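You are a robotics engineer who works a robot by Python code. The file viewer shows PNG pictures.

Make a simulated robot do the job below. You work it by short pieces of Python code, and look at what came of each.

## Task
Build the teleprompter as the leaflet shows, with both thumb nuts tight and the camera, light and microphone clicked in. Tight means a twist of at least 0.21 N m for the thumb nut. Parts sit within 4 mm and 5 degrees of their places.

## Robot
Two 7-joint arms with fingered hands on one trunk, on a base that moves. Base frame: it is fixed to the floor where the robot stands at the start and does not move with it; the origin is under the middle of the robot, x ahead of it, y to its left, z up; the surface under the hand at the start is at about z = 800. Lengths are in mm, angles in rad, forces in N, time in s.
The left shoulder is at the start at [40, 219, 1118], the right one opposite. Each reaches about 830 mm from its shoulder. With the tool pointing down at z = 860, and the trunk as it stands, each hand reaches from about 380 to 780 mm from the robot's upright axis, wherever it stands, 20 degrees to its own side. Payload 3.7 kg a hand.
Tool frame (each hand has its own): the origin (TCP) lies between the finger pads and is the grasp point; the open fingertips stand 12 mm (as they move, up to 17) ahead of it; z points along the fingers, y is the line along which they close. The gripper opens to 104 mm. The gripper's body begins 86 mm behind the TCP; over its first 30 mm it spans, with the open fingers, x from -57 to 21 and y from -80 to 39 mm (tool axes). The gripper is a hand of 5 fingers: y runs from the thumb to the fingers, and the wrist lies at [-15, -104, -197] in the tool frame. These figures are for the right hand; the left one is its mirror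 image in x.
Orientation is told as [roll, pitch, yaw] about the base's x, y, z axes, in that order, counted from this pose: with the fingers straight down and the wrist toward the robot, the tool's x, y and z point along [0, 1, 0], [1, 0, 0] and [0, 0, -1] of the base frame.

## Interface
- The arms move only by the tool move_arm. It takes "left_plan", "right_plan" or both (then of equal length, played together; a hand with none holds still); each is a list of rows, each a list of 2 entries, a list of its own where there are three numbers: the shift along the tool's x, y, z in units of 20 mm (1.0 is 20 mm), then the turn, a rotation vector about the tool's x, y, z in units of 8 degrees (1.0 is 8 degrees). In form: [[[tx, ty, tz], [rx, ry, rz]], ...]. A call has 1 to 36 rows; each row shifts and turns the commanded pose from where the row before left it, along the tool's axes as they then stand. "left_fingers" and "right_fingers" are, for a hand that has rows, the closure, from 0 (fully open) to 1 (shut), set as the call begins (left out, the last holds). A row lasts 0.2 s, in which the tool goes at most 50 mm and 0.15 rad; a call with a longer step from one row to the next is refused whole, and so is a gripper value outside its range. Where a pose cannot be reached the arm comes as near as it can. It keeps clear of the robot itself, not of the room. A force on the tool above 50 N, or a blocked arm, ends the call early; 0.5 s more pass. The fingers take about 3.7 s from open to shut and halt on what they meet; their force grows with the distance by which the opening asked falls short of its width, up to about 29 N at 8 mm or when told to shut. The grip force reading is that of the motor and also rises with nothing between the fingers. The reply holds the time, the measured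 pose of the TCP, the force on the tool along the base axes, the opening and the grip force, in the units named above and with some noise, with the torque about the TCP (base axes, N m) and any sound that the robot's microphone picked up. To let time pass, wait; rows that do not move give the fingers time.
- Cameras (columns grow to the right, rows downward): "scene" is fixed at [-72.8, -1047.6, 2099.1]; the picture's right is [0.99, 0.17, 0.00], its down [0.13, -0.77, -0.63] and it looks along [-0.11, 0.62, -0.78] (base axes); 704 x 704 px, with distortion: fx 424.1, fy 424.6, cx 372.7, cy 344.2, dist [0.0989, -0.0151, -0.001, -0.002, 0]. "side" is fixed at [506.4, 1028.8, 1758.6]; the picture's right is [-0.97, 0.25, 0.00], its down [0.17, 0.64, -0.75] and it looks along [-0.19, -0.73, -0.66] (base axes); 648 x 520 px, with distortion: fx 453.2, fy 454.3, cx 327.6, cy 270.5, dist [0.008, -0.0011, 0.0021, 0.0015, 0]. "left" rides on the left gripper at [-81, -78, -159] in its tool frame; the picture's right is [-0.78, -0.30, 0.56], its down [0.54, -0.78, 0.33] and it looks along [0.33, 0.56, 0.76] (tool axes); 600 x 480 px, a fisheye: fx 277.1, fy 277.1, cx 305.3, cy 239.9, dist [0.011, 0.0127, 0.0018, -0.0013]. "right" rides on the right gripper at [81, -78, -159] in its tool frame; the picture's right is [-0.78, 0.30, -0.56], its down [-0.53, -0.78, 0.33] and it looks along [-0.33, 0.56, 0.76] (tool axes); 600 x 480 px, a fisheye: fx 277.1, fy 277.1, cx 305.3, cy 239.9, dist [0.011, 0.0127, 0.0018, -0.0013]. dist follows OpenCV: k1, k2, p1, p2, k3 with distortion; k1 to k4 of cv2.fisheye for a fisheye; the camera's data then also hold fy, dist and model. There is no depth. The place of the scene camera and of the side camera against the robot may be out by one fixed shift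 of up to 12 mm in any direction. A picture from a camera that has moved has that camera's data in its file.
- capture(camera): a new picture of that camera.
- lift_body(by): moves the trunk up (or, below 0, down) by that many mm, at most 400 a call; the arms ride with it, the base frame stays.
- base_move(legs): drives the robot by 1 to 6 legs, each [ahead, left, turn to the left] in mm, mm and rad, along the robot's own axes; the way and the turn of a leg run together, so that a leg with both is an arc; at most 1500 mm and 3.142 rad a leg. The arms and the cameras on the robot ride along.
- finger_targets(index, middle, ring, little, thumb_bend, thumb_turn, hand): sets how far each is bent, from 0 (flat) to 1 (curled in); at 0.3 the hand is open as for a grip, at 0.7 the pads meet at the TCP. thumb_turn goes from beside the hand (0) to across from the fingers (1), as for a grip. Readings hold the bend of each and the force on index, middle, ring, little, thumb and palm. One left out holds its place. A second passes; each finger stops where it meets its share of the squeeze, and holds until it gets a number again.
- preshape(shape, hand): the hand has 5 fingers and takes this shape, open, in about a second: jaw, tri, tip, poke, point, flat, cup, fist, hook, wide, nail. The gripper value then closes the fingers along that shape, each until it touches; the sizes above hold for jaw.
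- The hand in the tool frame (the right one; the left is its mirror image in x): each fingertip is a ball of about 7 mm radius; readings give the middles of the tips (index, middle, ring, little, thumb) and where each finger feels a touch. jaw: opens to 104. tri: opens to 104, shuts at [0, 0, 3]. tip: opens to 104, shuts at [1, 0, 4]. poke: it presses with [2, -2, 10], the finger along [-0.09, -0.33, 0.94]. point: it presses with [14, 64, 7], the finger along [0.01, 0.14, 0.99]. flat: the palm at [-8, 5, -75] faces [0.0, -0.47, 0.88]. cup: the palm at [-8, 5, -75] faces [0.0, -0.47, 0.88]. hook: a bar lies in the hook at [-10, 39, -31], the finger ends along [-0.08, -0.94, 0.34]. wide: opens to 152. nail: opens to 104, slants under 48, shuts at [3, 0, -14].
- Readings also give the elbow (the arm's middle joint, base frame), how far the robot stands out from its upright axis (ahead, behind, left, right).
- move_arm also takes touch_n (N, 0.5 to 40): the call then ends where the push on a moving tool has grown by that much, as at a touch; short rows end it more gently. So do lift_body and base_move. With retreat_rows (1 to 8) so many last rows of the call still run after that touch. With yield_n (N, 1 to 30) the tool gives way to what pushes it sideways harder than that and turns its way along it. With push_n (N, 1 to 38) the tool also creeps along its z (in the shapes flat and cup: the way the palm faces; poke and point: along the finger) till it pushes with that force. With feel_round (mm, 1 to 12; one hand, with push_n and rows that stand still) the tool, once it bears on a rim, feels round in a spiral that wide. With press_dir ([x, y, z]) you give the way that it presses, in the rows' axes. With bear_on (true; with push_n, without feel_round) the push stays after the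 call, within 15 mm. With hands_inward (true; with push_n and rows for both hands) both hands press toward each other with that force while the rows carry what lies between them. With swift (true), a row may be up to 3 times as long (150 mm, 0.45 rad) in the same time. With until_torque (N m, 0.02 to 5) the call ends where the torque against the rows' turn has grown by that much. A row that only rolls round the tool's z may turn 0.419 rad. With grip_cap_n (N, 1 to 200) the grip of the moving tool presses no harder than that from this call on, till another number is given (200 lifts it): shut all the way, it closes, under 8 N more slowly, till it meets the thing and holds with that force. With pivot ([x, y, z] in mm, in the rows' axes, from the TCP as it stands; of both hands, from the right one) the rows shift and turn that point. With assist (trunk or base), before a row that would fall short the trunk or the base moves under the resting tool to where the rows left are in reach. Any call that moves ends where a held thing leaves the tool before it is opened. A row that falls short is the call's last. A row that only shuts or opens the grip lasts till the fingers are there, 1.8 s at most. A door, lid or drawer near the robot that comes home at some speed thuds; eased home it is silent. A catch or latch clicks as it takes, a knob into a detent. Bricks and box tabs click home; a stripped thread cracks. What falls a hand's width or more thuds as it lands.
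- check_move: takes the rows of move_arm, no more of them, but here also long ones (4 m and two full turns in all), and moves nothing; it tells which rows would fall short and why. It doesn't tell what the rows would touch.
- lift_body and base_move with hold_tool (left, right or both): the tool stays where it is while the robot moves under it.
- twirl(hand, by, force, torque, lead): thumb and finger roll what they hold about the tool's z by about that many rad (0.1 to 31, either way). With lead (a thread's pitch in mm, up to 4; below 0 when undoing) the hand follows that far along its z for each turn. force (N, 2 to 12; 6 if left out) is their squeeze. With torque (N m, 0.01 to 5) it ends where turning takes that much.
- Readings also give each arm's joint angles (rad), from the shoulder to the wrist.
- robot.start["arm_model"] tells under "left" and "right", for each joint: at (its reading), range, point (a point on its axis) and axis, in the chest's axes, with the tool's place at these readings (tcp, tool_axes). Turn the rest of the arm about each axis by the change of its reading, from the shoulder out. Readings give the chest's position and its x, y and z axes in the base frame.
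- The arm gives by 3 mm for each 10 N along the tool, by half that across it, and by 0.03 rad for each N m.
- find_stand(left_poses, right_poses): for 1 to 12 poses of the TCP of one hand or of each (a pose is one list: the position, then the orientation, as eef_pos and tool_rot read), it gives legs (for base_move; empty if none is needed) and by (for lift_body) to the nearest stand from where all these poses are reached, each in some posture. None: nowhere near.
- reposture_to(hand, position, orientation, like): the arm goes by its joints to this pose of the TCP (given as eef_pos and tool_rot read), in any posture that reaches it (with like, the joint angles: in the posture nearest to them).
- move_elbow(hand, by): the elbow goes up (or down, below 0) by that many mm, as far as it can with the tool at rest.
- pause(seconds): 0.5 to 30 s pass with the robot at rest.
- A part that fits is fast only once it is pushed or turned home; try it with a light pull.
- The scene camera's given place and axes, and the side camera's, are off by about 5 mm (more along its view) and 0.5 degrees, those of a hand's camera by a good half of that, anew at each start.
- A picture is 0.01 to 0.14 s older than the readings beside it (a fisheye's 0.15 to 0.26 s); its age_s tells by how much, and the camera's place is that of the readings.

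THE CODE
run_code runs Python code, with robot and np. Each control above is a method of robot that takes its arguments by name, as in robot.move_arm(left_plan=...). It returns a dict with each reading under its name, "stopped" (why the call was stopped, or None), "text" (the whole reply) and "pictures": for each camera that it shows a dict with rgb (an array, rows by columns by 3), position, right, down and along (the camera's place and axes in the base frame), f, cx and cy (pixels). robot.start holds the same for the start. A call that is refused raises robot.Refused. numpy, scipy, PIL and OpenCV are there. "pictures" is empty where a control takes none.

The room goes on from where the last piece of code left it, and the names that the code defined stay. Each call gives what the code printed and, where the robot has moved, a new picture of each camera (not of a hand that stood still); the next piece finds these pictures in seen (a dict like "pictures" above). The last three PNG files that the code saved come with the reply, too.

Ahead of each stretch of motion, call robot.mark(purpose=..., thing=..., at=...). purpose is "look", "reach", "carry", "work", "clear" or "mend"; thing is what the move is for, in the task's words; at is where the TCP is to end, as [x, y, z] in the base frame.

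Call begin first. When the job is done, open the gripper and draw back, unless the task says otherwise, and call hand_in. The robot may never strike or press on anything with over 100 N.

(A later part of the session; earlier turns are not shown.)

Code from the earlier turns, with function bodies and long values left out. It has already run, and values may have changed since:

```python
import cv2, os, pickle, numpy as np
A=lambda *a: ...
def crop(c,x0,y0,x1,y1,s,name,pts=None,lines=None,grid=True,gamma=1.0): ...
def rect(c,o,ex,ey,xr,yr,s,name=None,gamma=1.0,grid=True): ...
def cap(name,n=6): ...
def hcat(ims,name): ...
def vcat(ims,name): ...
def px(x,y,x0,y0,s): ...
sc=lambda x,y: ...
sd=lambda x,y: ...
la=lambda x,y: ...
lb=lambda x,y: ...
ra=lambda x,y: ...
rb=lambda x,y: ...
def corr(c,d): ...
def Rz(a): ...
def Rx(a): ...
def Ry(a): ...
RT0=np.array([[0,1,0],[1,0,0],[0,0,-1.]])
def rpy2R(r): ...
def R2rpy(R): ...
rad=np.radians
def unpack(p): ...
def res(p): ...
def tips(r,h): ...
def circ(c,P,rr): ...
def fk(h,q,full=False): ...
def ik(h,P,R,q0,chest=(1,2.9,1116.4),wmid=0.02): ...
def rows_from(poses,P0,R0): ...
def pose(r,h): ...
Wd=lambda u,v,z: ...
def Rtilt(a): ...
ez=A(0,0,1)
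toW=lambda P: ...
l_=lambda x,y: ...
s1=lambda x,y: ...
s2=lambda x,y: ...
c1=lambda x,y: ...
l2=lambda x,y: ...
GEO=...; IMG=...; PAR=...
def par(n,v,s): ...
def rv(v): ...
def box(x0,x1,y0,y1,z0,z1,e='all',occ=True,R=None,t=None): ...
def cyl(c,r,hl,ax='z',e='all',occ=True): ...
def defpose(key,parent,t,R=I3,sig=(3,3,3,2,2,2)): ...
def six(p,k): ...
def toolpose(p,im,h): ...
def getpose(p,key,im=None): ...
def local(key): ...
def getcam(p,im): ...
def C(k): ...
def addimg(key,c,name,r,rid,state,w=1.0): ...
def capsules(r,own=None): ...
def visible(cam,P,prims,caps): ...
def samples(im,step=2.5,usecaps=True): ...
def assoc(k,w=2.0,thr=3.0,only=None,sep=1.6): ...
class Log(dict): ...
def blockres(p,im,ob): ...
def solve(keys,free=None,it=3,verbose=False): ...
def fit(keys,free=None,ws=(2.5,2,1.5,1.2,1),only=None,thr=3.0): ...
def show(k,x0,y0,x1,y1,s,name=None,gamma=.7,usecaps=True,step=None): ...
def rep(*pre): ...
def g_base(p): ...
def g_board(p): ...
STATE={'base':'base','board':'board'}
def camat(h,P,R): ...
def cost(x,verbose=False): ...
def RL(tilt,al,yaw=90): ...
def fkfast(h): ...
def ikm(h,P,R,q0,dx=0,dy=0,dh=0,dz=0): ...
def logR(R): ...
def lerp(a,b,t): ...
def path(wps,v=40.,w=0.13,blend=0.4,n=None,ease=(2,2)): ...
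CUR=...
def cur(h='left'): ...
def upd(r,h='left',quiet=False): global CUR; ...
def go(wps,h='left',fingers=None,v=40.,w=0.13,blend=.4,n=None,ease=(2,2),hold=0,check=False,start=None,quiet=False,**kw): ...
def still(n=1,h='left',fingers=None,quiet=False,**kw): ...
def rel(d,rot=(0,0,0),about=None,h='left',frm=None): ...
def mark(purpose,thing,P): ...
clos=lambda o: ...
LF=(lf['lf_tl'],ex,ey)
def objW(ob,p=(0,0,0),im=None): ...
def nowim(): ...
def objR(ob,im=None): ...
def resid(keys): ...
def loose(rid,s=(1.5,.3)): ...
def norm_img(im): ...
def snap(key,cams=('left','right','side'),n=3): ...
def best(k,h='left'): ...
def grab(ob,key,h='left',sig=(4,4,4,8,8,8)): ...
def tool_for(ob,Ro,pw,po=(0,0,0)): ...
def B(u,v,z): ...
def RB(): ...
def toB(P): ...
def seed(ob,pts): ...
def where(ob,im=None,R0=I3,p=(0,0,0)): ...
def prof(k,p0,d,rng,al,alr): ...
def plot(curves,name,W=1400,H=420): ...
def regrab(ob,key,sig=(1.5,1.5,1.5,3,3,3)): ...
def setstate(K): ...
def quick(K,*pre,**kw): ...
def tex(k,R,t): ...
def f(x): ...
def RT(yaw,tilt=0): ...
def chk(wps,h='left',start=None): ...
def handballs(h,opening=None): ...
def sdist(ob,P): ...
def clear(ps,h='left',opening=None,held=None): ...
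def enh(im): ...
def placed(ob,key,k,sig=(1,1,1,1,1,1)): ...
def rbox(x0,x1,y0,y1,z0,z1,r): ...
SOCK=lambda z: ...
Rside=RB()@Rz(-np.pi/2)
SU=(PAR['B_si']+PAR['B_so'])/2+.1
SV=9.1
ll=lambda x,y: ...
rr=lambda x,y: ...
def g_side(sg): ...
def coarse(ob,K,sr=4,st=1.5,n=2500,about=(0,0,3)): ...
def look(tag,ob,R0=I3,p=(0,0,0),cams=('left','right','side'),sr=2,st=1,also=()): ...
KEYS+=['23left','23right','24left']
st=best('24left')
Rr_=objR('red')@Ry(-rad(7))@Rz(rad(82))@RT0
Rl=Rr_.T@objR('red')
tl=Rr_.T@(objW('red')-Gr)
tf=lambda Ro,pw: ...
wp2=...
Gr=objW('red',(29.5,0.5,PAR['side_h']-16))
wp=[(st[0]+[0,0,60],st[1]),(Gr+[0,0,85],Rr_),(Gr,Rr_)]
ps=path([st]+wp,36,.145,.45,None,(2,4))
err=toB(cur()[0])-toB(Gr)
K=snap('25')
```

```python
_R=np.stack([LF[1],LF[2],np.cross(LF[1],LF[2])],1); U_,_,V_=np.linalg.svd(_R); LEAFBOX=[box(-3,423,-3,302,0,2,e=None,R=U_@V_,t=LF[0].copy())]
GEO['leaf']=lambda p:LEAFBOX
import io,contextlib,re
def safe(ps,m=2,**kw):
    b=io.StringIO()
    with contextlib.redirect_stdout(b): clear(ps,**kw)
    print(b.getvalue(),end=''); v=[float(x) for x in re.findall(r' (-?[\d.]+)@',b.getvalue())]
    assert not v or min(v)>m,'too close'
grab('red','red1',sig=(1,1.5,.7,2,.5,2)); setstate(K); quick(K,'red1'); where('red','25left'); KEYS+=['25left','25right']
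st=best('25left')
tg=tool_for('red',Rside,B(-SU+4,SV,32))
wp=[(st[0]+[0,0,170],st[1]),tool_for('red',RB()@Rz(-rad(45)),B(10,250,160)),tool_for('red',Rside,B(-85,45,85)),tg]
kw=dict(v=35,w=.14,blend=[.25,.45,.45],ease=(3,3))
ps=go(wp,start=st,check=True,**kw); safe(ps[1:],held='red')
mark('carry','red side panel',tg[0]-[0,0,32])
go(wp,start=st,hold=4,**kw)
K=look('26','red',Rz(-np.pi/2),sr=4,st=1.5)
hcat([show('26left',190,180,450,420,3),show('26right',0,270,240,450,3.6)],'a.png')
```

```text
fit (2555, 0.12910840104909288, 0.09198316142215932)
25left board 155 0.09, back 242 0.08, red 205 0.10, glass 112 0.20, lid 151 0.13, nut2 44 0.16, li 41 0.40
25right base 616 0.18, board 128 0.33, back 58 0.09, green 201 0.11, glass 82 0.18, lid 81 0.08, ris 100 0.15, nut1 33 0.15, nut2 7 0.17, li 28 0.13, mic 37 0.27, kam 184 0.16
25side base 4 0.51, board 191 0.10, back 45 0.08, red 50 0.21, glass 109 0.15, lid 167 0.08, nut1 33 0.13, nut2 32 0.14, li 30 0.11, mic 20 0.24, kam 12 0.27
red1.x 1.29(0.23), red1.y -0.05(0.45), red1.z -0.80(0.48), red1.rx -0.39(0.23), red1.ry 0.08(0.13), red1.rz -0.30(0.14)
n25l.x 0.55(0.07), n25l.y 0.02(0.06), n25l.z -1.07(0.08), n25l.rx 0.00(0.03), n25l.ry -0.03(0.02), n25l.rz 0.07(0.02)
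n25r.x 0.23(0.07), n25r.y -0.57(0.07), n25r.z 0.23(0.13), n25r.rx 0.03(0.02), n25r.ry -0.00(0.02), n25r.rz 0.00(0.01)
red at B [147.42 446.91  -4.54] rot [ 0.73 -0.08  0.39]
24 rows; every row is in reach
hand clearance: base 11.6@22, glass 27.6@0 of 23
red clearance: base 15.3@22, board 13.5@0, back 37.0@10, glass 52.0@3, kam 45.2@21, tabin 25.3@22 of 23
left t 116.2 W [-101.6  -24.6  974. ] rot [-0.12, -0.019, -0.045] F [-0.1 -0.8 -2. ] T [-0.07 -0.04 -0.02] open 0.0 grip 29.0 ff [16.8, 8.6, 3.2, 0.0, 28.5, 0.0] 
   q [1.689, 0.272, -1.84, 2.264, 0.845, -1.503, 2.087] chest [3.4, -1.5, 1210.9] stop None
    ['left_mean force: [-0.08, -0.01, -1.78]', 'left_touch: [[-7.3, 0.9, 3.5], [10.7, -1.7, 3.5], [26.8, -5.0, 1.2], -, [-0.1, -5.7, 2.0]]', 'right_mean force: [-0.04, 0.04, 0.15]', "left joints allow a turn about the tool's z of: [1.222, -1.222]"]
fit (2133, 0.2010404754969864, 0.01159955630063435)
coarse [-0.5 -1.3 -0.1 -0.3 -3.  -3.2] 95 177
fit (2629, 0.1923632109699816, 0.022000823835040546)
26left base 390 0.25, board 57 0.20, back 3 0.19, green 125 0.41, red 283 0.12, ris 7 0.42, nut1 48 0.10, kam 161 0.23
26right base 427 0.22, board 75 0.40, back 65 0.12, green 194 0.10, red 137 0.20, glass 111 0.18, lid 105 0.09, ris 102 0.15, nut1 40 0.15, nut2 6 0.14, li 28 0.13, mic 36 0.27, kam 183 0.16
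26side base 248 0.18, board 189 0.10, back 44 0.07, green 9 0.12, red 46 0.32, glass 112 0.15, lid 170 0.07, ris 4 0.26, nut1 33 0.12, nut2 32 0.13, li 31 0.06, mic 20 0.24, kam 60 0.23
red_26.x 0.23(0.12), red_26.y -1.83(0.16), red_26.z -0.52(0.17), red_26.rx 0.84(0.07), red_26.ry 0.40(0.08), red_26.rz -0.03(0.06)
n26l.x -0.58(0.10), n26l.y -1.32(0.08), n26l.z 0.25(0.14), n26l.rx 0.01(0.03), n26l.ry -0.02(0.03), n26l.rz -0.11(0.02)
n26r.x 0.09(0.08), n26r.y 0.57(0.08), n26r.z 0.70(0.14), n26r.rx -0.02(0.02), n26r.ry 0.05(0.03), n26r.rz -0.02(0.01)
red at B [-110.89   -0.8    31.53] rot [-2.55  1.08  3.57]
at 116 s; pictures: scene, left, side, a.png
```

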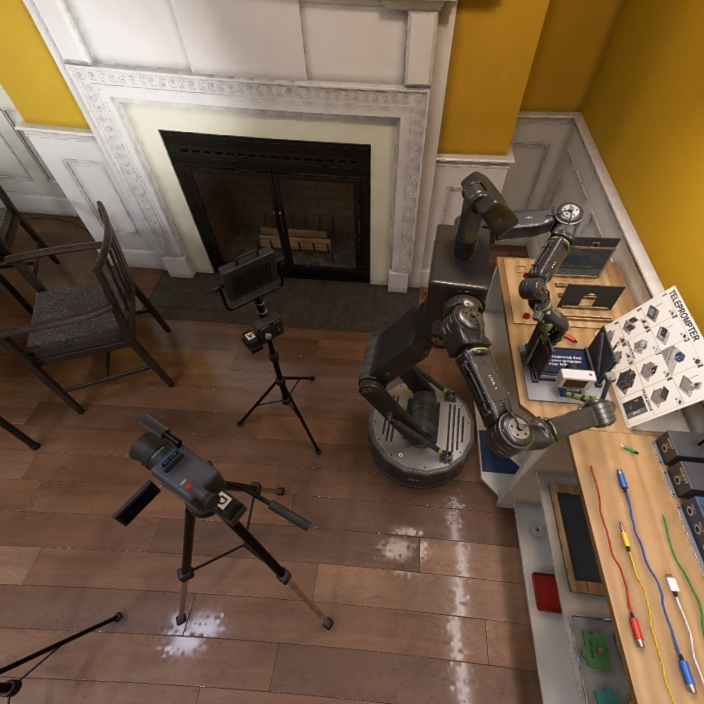

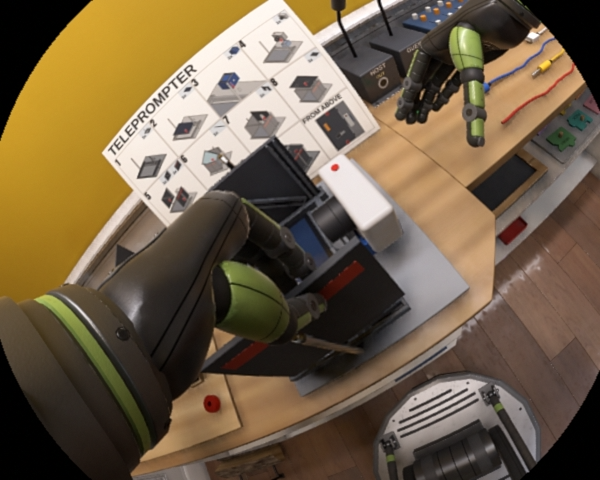

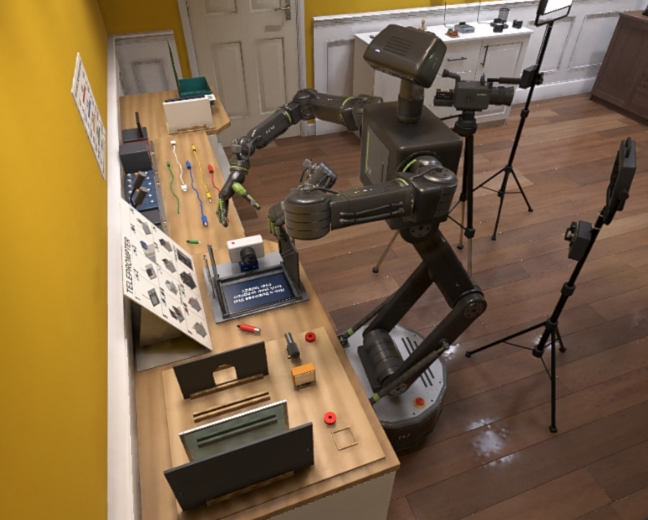

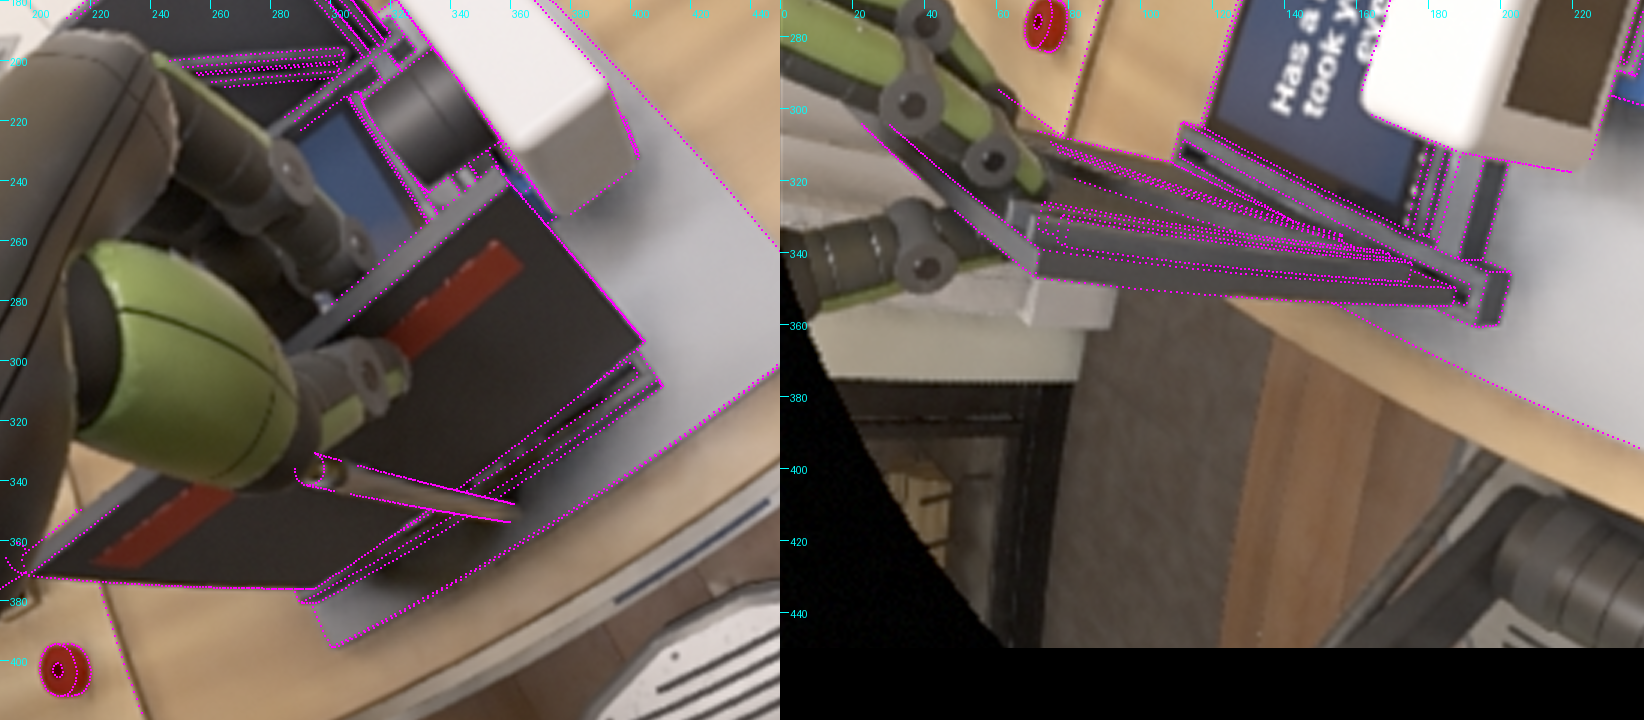

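```python
SV=8.9; SU=108.9
tg=tool_for('red',Rside,B(-SU,SV,17)); fin=tool_for('red',Rside,B(-SU,SV,0)); print(toB(fin[0]))
clear([tg,fin]); clear([tg,fin],opening=24)
go([tg],start=best('26left'),v=6,w=.03,hold=3,ease=(1,1))
K=look('27','red',Rz(-np.pi/2),sr=1.5,st=.7)
hcat([show('27left',190,180,450,420,3),show('27right',0,270,240,450,3.6)],'a.png')
```

```text
[-105.496  -20.729  130.874]
hand clearance: base 5.3@1, red -6.7@0 of 2
hand clearance: base 3.4@1, red 4.0@1 of 2
left t 117.8 W [-104.  -19.  958.] rot [-0.075, -0.033, -0.109] F [-0.4  0.5 -1.6] T [-0.02 -0.03 -0.01] open 0.0 grip 29.1 ff [16.3, 9.4, 3.8, 0.0, 29.6, 0.0] 
   q [1.674, 0.267, -1.888, 2.267, 0.792, -1.487, 2.042] chest [3.4, -1.4, 1210.9] stop None
    ['left_mean force: [-0.2, 0.12, -1.62]', 'left_touch: [[-7.3, 1.0, 3.4], [10.0, -2.2, 3.1], [26.0, -6.1, -1.1], -, [0.6, -6.0, 1.5]]', 'right_mean force: [-0.34, -0.22, -0.06]', "left joints allow a turn about the tool's z of: [1.396, -1.222]"]
fit (2117, 0.19298939177269075, 0.011027982282737023)
coarse [ 0.1 -0.2 -0.  -0.3 -0.1  0.2] 208 211
fit (2611, 0.18325375906728467, 0.014206740225347902)
27left base 405 0.26, board 69 0.21, green 88 0.44, red 305 0.15, ris 53 0.24, nut1 50 0.13, mic 20 0.42, kam 94 0.29
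27right base 382 0.20, board 63 0.43, back 65 0.12, green 195 0.09, red 153 0.14, glass 112 0.18, lid 105 0.10, ris 102 0.12, nut1 40 0.15, nut2 6 0.11, li 28 0.10, mic 36 0.25, kam 182 0.18
27side base 243 0.18, board 188 0.10, back 44 0.07, green 9 0.11, red 58 0.09, glass 112 0.15, lid 170 0.07, ris 5 0.25, nut1 33 0.12, nut2 32 0.13, li 31 0.07, mic 20 0.25, kam 62 0.23
red_27.x 0.20(0.14), red_27.y -0.08(0.17), red_27.z -0.28(0.18), red_27.rx 0.10(0.08), red_27.ry 0.14(0.08), red_27.rz -0.04(0.06)
n27l.x 1.54(0.09), n27l.y -0.20(0.08), n27l.z 0.14(0.14), n27l.rx 0.07(0.03), n27l.ry -0.03(0.04), n27l.rz -0.07(0.02)
n27r.x 0.10(0.08), n27r.y 0.66(0.08), n27r.z 0.72(0.14), n27r.rx 0.01(0.02), n27r.ry 0.05(0.03), n27r.rz -0.03(0.01)
red at B [-107.48   11.04   16.62] rot [-0.07 -0.2  -0.21]
at 118 s; pictures: scene, left, side, a.png
```

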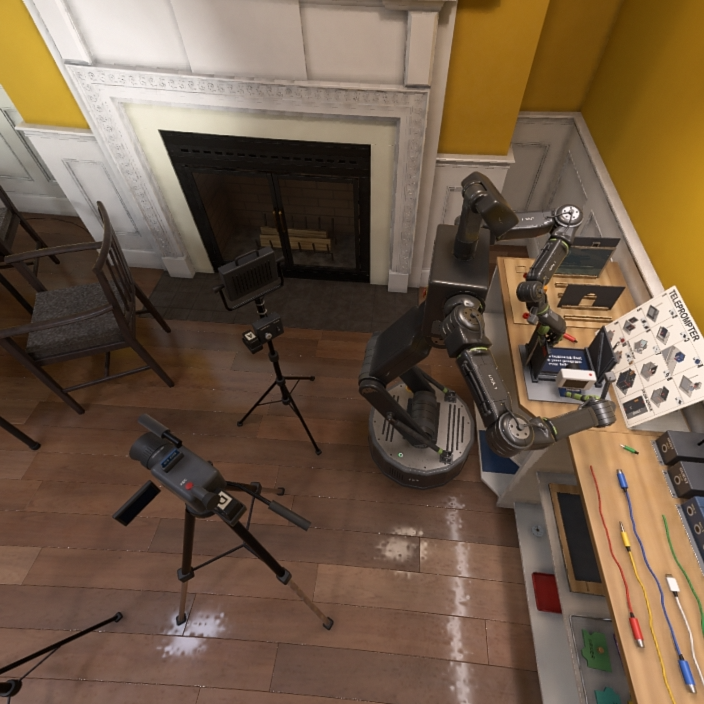

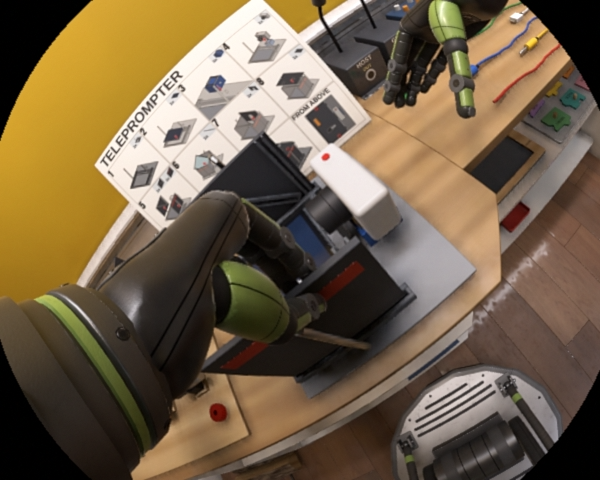

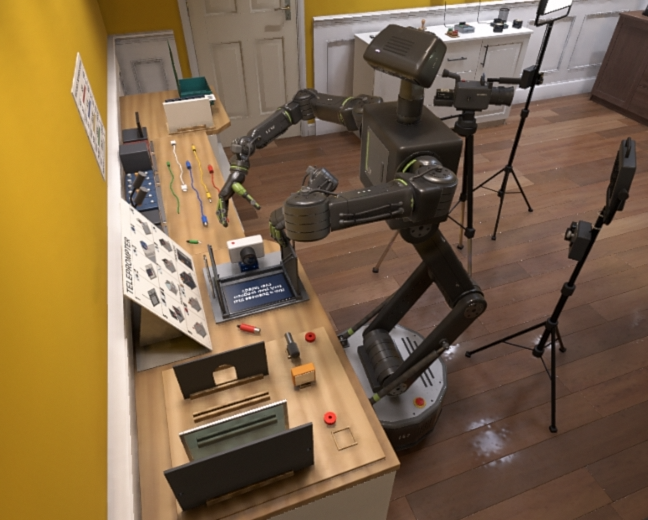

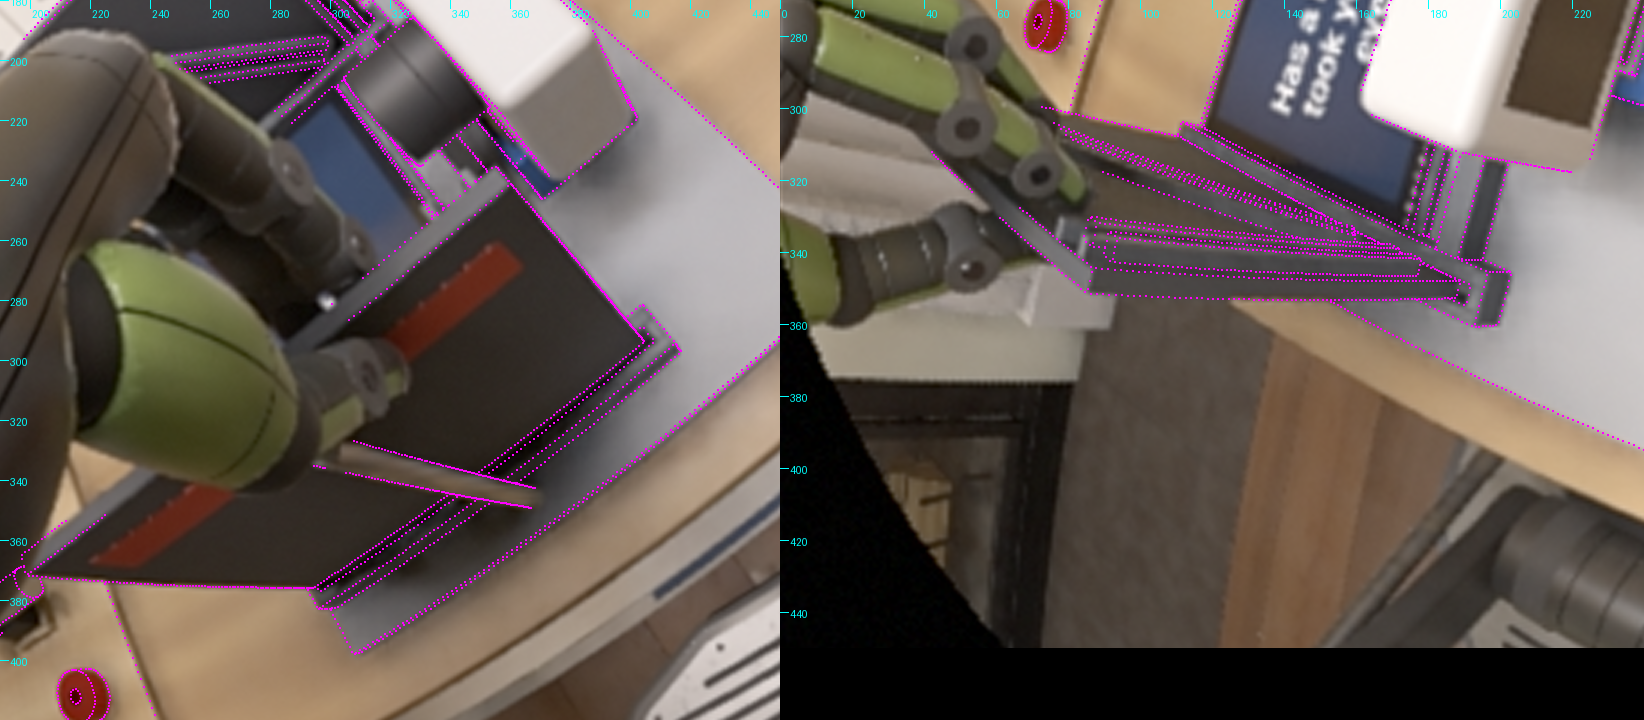

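```python
go([tool_for('red',Rside,B(-SU,SV,16))],start=best('27left'),v=1.5,w=.02,hold=3,ease=(0,0))
K=look('28','red',Rz(-np.pi/2),cams=('left','right'),sr=0)
e=toB(objW('red',im=IMG['28left']))-[-SU,SV,16]
if abs(e[0])<.7 and abs(e[1])<1:
    go([tool_for('red',Rside,B(-SU,SV,13)),tool_for('red',Rside,B(-SU,SV,-2.5))],start=best('28left'),v=3.5,w=.02,blend=.2,touch_n=6,ease=(1,1),hold=2)
    K=look('29','red',Rz(-np.pi/2),sr=1,st=.5)
```

```text
left t 118.9 W [-104.6  -23.5  958.8] rot [-0.075, -0.033, -0.109] F [-0.2 -0.1 -1.4] T [-0.03 -0.04 -0.03] open 0.5 grip 29.0 ff [15.3, 10.7, 3.5, 0.1, 29.5, 0.1] 
   q [1.682, 0.253, -1.892, 2.262, 0.799, -1.484, 2.053] chest [3.4, -1.4, 1210.6] stop None
    ['left_mean force: [0.14, 0.26, -1.62]', 'left_touch: [[-6.7, 1.0, 3.6], [6.9, -1.9, 3.2], [26.3, -4.9, -0.4], -, [0.4, -5.9, 1.8]]', 'right_mean force: [-0.2, 0.04, -0.29]', "left joints allow a turn about the tool's z of: [1.396, -1.222]"]
fit (2118, 0.19437956302698123, 0.018188732149226734)
fit (2530, 0.17914049362317142, 0.009445963424834456)
28left base 368 0.25, board 71 0.15, green 125 0.36, red 266 0.13, ris 27 0.37, nut1 51 0.16, mic 24 0.42, kam 148 0.25
28right base 370 0.21, board 62 0.41, back 65 0.12, green 195 0.09, red 146 0.15, glass 112 0.18, lid 105 0.10, ris 102 0.15, nut1 40 0.15, nut2 6 0.09, li 28 0.13, mic 36 0.26, kam 183 0.16
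red_28.x -0.47(0.12), red_28.y 0.57(0.17), red_28.z 0.05(0.19), red_28.rx 0.05(0.08), red_28.ry -0.12(0.08), red_28.rz 0.84(0.06)
n28l.x 0.33(0.10), n28l.y 0.28(0.08), n28l.z -0.56(0.14), n28l.rx 0.04(0.03), n28l.ry -0.01(0.04), n28l.rz -0.06(0.02)
n28r.x 0.10(0.08), n28r.y 0.62(0.08), n28r.z 0.74(0.14), n28r.rx 0.01(0.02), n28r.ry 0.05(0.03), n28r.rz -0.03(0.01)
red at B [-108.26    7.11   16.49] rot [-0.16 -0.14 -1.04]
at 119 s; pictures: scene, left, side
```

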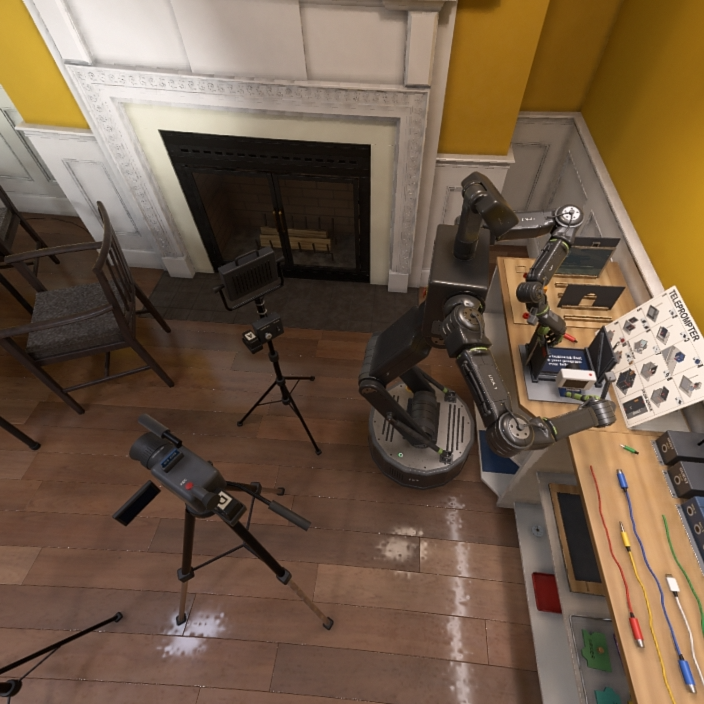

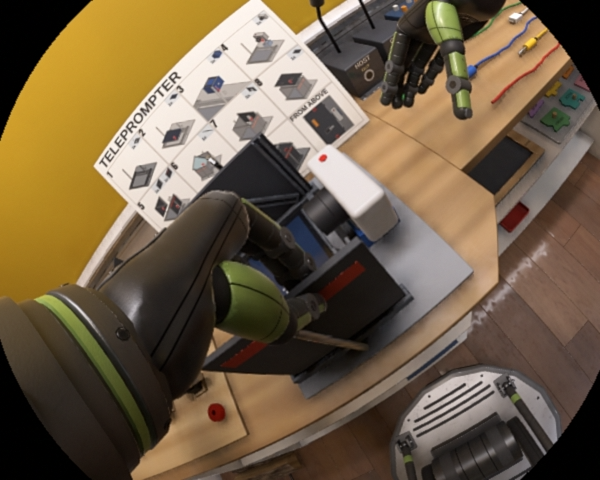

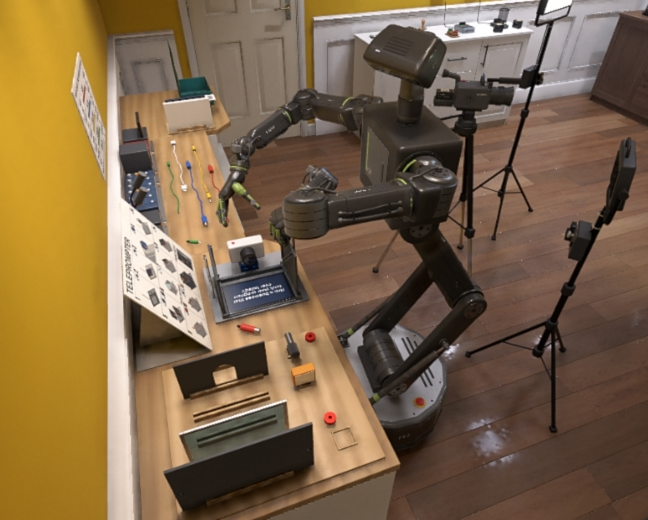

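```python
go([tool_for('red',Rside,B(-SU+.3,SV-.3,16)),tool_for('red',Rside,B(-SU+.3,SV-.3,-2.5))],start=best('28left'),v=2.5,w=.012,blend=.1,touch_n=5,ease=(1,1),hold=2)
if CUR['stopped']: upd(robot.pause(seconds=.5))
K=look('29','red',Rz(-np.pi/2),sr=1,st=.5)
```

```text
left t 120.7 W [-103.6  -19.7  953.2] rot [-0.072, -0.022, -0.088] F [-0.8 -1.1 -2.3] T [-0.04 -0.05  0.  ] open 0.5 grip 29.1 ff [15.4, 10.8, 3.5, 0.0, 29.7, 0.0] 
   q [1.667, 0.251, -1.895, 2.251, 0.801, -1.494, 2.063] chest [3.5, -1.1, 1210.6] stop stopped in row 6 (left hand): the force on the tool changed by as much as was asked; the commanded pose now lies on the row's line, as far along as the tool got
    ['left_touch: [[-6.6, 1.3, 2.9], [8.0, -2.7, 2.8], [26.3, -4.3, -0.1], -, [-0.3, -6.2, 2.1]]', "left joints allow a turn about the tool's z of: [1.396, -1.222]", "stopped in row 6 (left hand): the force on the tool changed by as much as was asked; the commanded pose now lies on the row's line, as far along as the tool got"]
left t 121.2 W [-103.7  -20.7  953.6] rot [-0.072, -0.022, -0.089] F [ 0.3 -0.2 -1.4] T [-0.05 -0.02  0.06] open 0.5 grip 29.1 ff [15.2, 10.9, 3.6, 0.0, 29.7, 0.0] 
   q [1.667, 0.25, -1.895, 2.251, 0.801, -1.496, 2.063] chest [3.4, -1.4, 1210.6] stop None
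    ['left_mean force: [0.34, -0.4, -1.23]', 'left_touch: [[-6.9, 0.6, 2.2], [7.4, -2.0, 2.7], [25.8, -5.3, -0.6], -, [0.4, -6.5, 2.4]]', 'right_mean force: [-0.32, -0.26, -0.05]']
fit (2180, 0.2030043335938336, 0.023686783804935024)
coarse [-0.  -0.3  0.2  0.  -0.1  0.2] 172 173
fit (2595, 0.18571257649745482, 0.011445541304880407)
29left base 411 0.28, board 71 0.16, back 3 0.25, green 140 0.46, red 231 0.12, ris 39 0.23, nut1 50 0.12, mic 5 0.61, kam 160 0.26
29right base 398 0.20, board 61 0.41, back 65 0.12, green 196 0.09, red 121 0.13, glass 112 0.20, lid 105 0.08, ris 102 0.13, nut1 39 0.17, nut2 6 0.09, li 28 0.11, mic 35 0.25, kam 182 0.17
29side base 249 0.17, board 189 0.12, back 45 0.07, green 9 0.13, red 35 0.11, glass 112 0.15, lid 168 0.07, ris 4 0.27, nut1 33 0.13, nut2 32 0.12, li 31 0.08, mic 20 0.24, kam 62 0.23
red_29.x 0.16(0.16), red_29.y 0.73(0.20), red_29.z -0.14(0.19), red_29.rx -0.20(0.09), red_29.ry 0.06(0.08), red_29.rz -0.08(0.06)
n29l.x 0.31(0.11), n29l.y 0.06(0.08), n29l.z -0.50(0.14), n29l.rx 0.05(0.03), n29l.ry -0.00(0.04), n29l.rz -0.03(0.02)
n29r.x 0.08(0.08), n29r.y 0.45(0.08), n29r.z 0.76(0.14), n29r.rx 0.01(0.02), n29r.ry 0.04(0.03), n29r.rz -0.02(0.01)
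red at B [-109.14    9.22   11.04] rot [0.04 0.22 0.03]
at 121 s; pictures: scene, left, side
```

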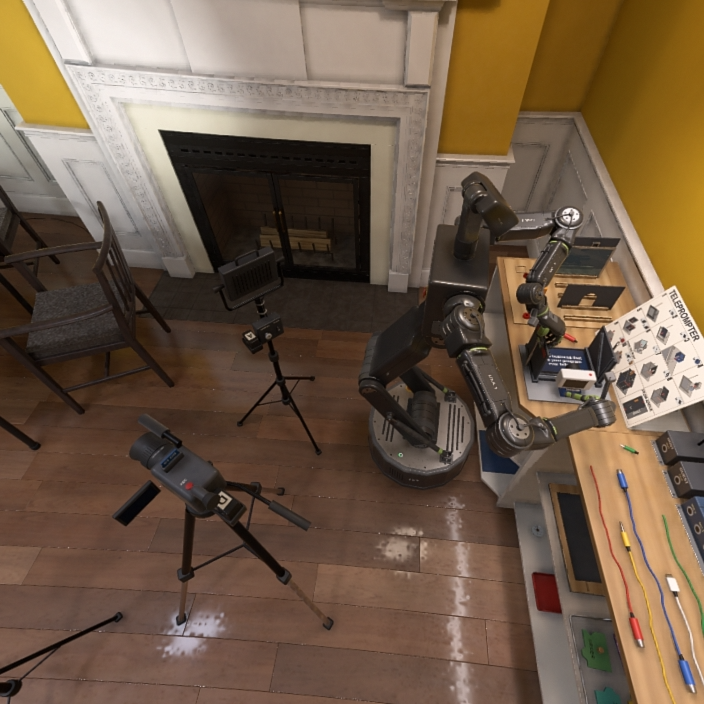

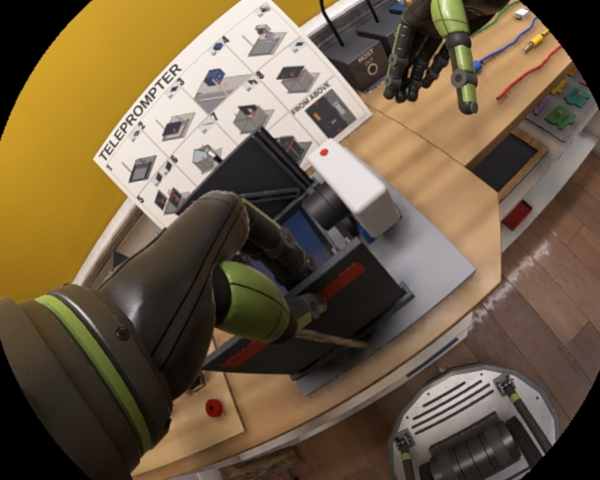

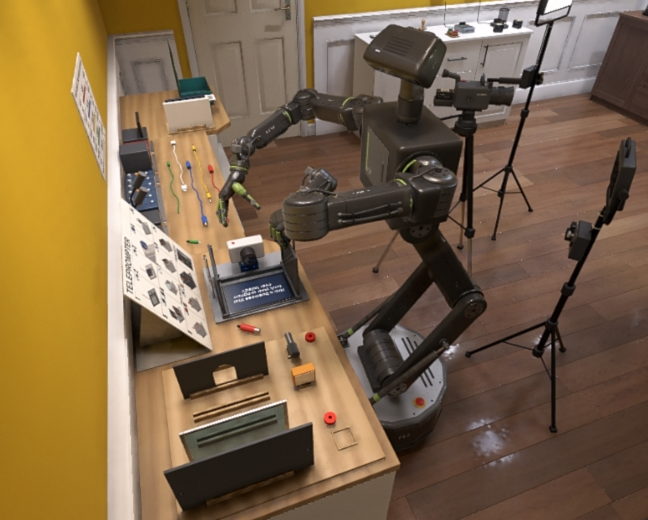

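```python
go([rel((0,0,-13.5))],v=3,touch_n=9,ease=(1,1),hold=2)
if CUR['stopped']: upd(robot.pause(seconds=.5))
K=look('30','red',Rz(-np.pi/2),sr=1,st=.5)
Ro=objR('lid'); Rg_=objR('glass')
vcat([hcat([rect(C(k),objW('lid',(0,-2.5,0)),Ro[:,0],-ez,(-150,150),(-175,5),2.6,gamma=.6) for k in ks],'t.png') for ks in(('20left','25left'),('4bleft','30right'))],'a.png'); os.remove('t.png')
hcat([rect(C('30side'),objW('lid',(0,2.5,0)),Ro[:,0],-ez,(-150,150),(-175,5),2.6,gamma=.6),crop(IMG['25left'],240,90,400,270,5,None,gamma=.6)],'b.png')
rep('glass','lid','back')
```

```text
left t 122.9 W [-105.4  -21.5  940.6] rot [-0.072, -0.023, -0.089] F [-0.2  0.2  3. ] T [-0.07 -0.02 -0.05] open 0.0 grip 29.0 ff [15.8, 9.3, 4.9, 0.1, 29.8, 0.0] 
   q [1.639, 0.244, -1.918, 2.239, 0.761, -1.491, 2.07] chest [3.0, -1.5, 1210.6] stop None
    ['left_mean force: [0.45, -0.35, 2.02]', 'left_touch: [[-7.3, 1.5, 3.0], [11.1, -2.2, 2.5], [27.0, -5.5, 0.4], -, [-0.2, -6.4, 1.9]]', 'right_mean force: [-0.4, 0.0, -0.23]', "left joints allow a turn about the tool's z of: [1.396, -1.222]"]
fit (2115, 0.20139108623505636, 0.02751969847515884)
coarse [ 0.4 -0.3  0.1  0.3 -0.1 -0.2] 152 155
fit (2463, 0.18764025976072682, 0.03153632347140741)
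30left base 393 0.28, board 66 0.21, back 5 0.13, green 143 0.42, red 209 0.14, ris 23 0.21, nut1 48 0.19, kam 129 0.32
30right base 390 0.18, board 60 0.39, back 65 0.13, green 194 0.10, red 100 0.13, glass 112 0.20, lid 105 0.07, ris 102 0.21, nut1 29 0.23, nut2 6 0.10, li 28 0.09, mic 39 0.21, kam 182 0.13
30side base 244 0.18, board 188 0.10, back 45 0.07, green 9 0.13, red 35 0.07, glass 112 0.15, lid 169 0.07, ris 4 0.25, nut1 33 0.13, nut2 32 0.12, li 31 0.09, mic 20 0.24, kam 61 0.22
red_30.x 0.59(0.17), red_30.y 0.72(0.22), red_30.z -0.38(0.20), red_30.rx -0.27(0.10), red_30.ry 0.20(0.09), red_30.rz 0.06(0.06)
n30l.x 0.84(0.10), n30l.y 0.20(0.08), n30l.z 0.12(0.15), n30l.rx -0.01(0.03), n30l.ry -0.05(0.04), n30l.rz -0.05(0.02)
n30r.x 0.03(0.08), n30r.y 0.65(0.08), n30r.z 0.87(0.14), n30r.rx -0.02(0.02), n30r.ry 0.04(0.03), n30r.rz -0.02(0.01)
red at B [-109.12    9.21   -0.46] rot [0.01 0.13 0.12]
glass_w 210.20(0.20), glass_h 163.54(0.22), glass_t 4.29(0.33), glass0.x -1.17(0.26), glass0.y -0.90(0.36), glass0.rx 0.01(0.10), glass0.rz -0.01(0.08)
lid_w 275.59(0.22), lid_h 160.84(0.16), lid_t 5.44(0.15), lid0.x -1.11(0.27), lid0.y -1.03(0.32), lid0.rx 0.18(0.07), lid0.rz 0.07(0.05)
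back_w 209.68(0.16), back_h 127.43(0.16), back_t 3.67(0.09), back0.x -1.29(0.23), back0.y -1.21(0.21), back0.rx 0.02(0.06), back0.rz -0.08(0.03)
at 123 s; pictures: scene, left, side, a.png, b.png
```

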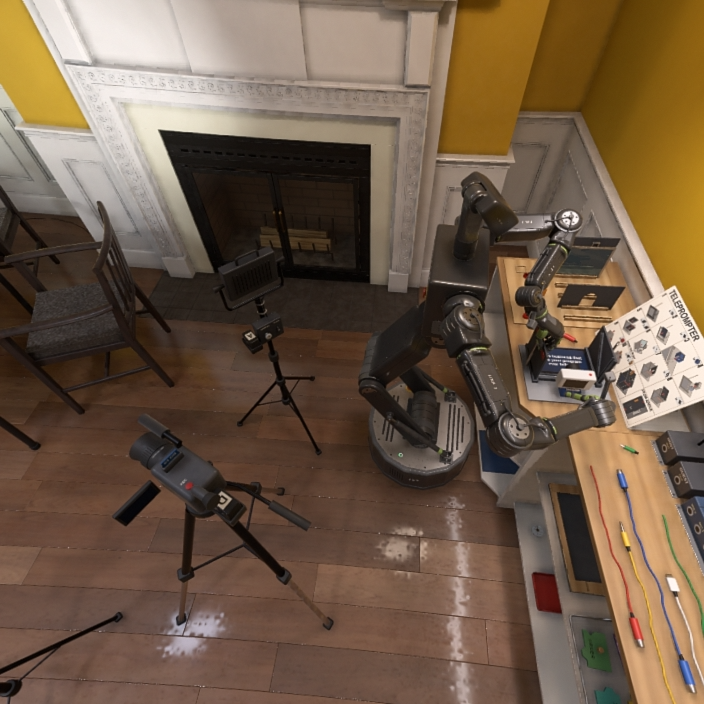

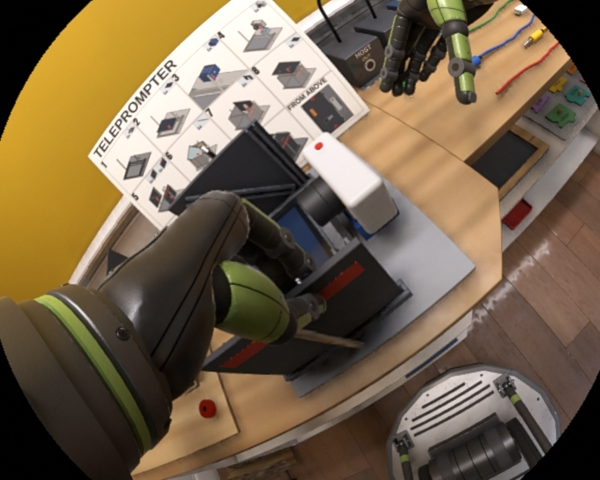

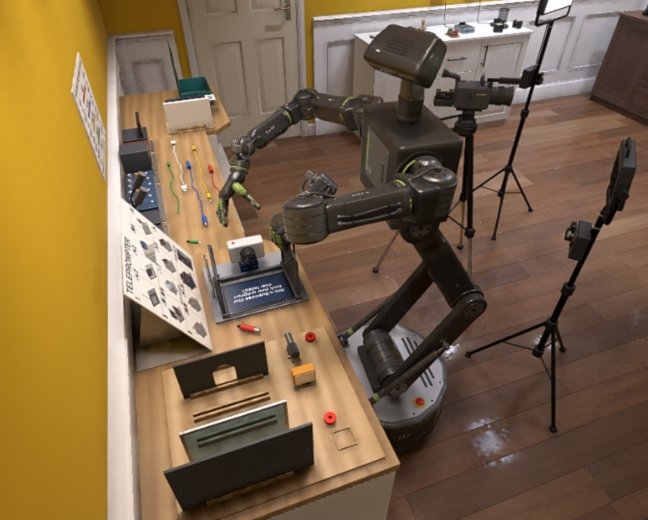

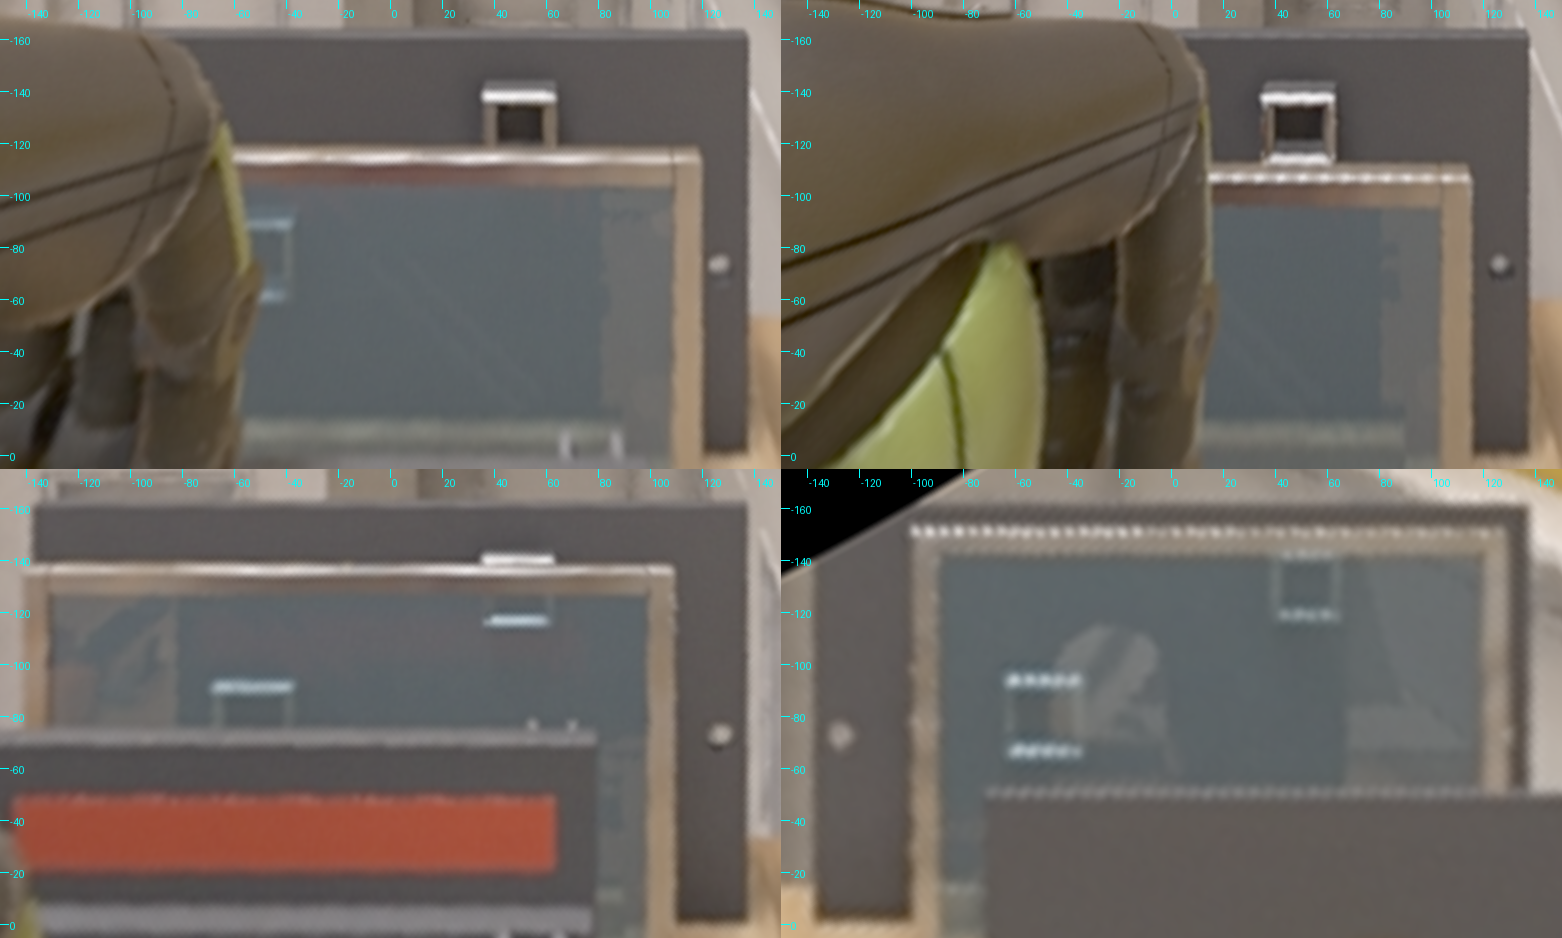

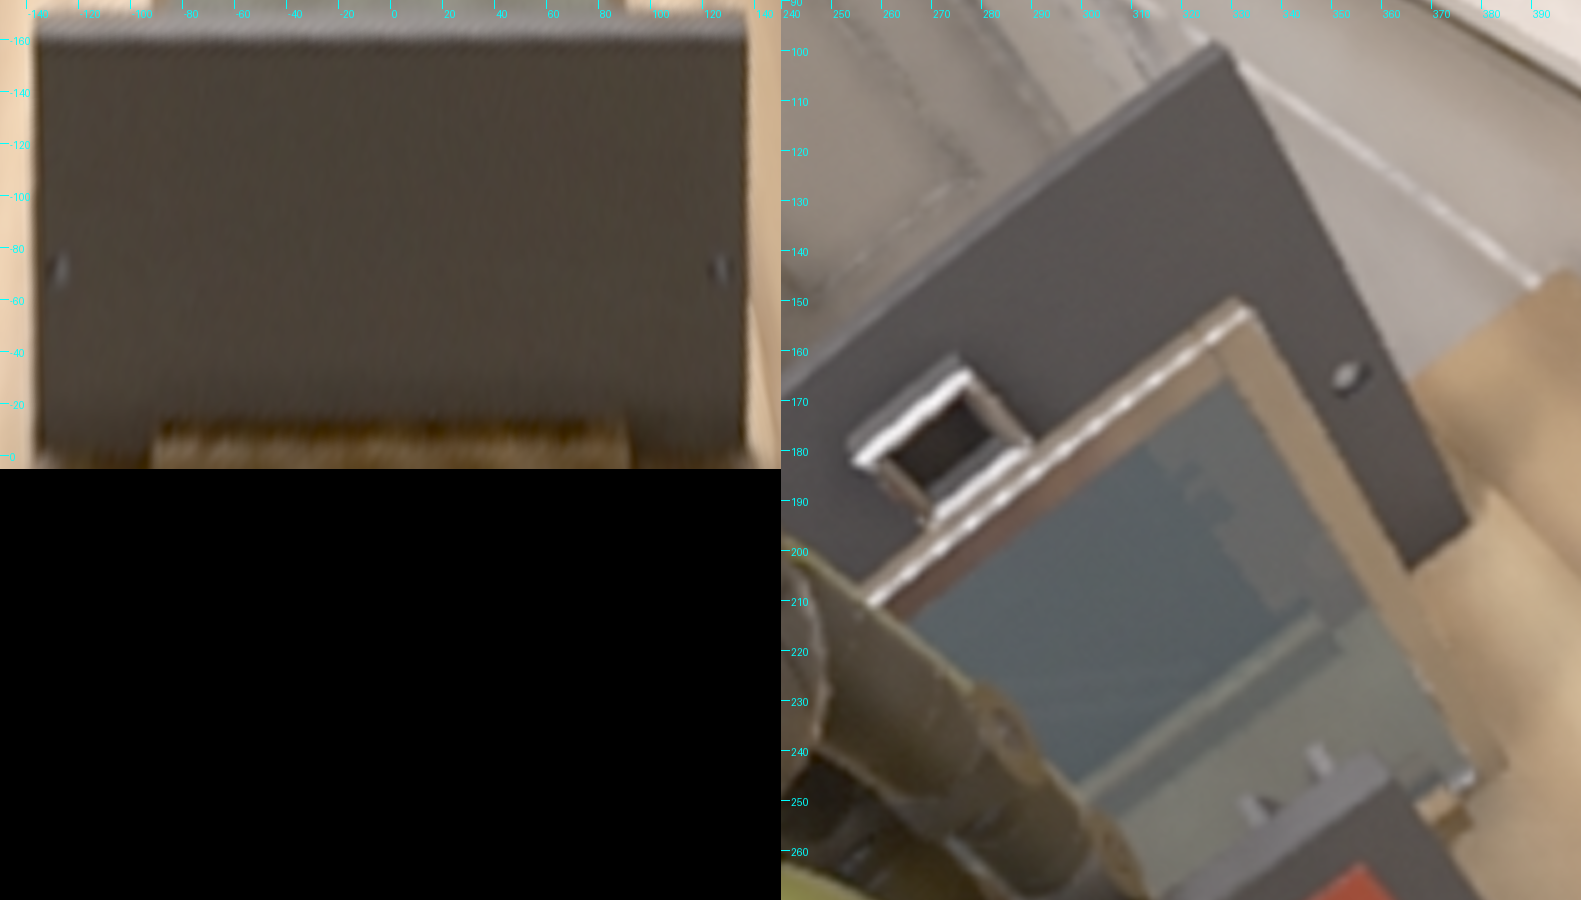

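```python
KEYS+=['27left','27right','30left','30right','30side']
KEYS=[k for k in KEYS if k not in('4dside','14side','15side','20side','21side','1left','1right','9right','13right','13left')]
fit(KEYS,ws=(1.5,1,1))
RIBFIT=True
KR=['0right','3left','4bleft','20left','21left','21right','23left','23right','24left','25right','27left','27right','30left']
fit(KR,free=lambda k:k.startswith('rib_'),only=['green','red'],ws=(2,1.5,1,1),thr=2); rep('rib','side','glass','lid','back','green2','cam_l','cam_r','B_r')
RIBFIT=False
defpose('red2','base',(-109.1,9.2,0),Rz(-np.pi/2),(.7,.7,.3,.3,3,.5)); STATE['red']='red2'
st=best('30left')
Gl=objW('glass',(2,1,PAR['glass_h']-45)); Rgl=objR('glass')@Rz(rad(81))@RT0; print(toB(Gl))
wp=[(st[0]+[0,0,75],st[1]),(B(20,260,225),RT(45)),(Gl+[0,0,110],Rgl),(Gl+[0,0,62],Rgl)]
kw=dict(v=42,w=.145,blend=[.3,.45,.45],ease=(2,3))
ps=go(wp+[(Gl,Rgl)],start=st,check=True,**{**kw,'blend':[.3,.45,.45,0]}); clear([st]+ps,opening=24)
hcat([show('24left',300,170,470,330,4.5),show('25right',90,100,260,220,5)],'a.png')
```

```text
fit (49997, 0.15871817639926347, 0.5363033524077194)
fit (6714, 0.1358942016922439, 0.07733464095863679)
rib_h 4.99(0.07), rib_vx 68.87(0.03), rib_vg 2.20(0.04), rib_w 4.47(0.06), rib_dc 52.67(0.12), rib_dg 4.49(0.12), rib_da 44.92(0.11)
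side_w 161.34(0.14), side_h 144.54(0.14), side_t 5.94(0.05)
glass_w 210.67(0.19), glass_h 164.42(0.22), glass_t 2.77(0.39), glass0.x -1.46(0.25), glass0.y -1.28(0.36), glass0.rx 0.25(0.13), glass0.rz -0.20(0.09)
lid_w 275.42(0.22), lid_h 161.15(0.16), lid_t 5.44(0.17), lid0.x -1.32(0.26), lid0.y -0.94(0.31), lid0.rx 0.22(0.08), lid0.rz 0.03(0.05)
back_w 209.67(0.15), back_h 127.59(0.15), back_t 3.66(0.07), back0.x -1.48(0.22), back0.y -1.22(0.20), back0.rx 0.04(0.05), back0.rz -0.11(0.03)
green2.x 0.32(0.22), green2.y 0.15(0.19), green2.z -0.34(0.17), green2.rx 0.15(0.07), green2.ry -0.27(0.11), green2.rz -0.01(0.06)
cam_left.x 1.69(0.21), cam_left.y 0.08(0.19), cam_left.z -1.84(0.29), cam_left.rx 0.15(0.03), cam_left.ry 0.15(0.03), cam_left.rz -0.21(0.03)
cam_right.x -0.49(0.38), cam_right.y 0.74(0.32), cam_right.z 12.17(0.43), cam_right.rx -0.19(0.05), cam_right.ry 0.26(0.05), cam_right.rz -0.32(0.03)
B_ri 98.49(0.07), B_ro 118.18(0.08), B_rh 14.48(0.05), B_r0 -77.93(0.06), B_r1 95.74(0.08), B_rB 5.83(0.05), B_rS 3.87(0.05), B_ru 127.06(0.08), B_rr 3.82(0.02), B_rt 161.88(0.12), B_rr2 3.88(0.02)
[149.07  510.534 115.44 ]
21 rows; every row is in reach
hand clearance: base 3.7@0, red 4.4@0, glass 5.1@21, lid 11.1@21 of 22
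at 123 s; pictures: scene, side, a.png
```

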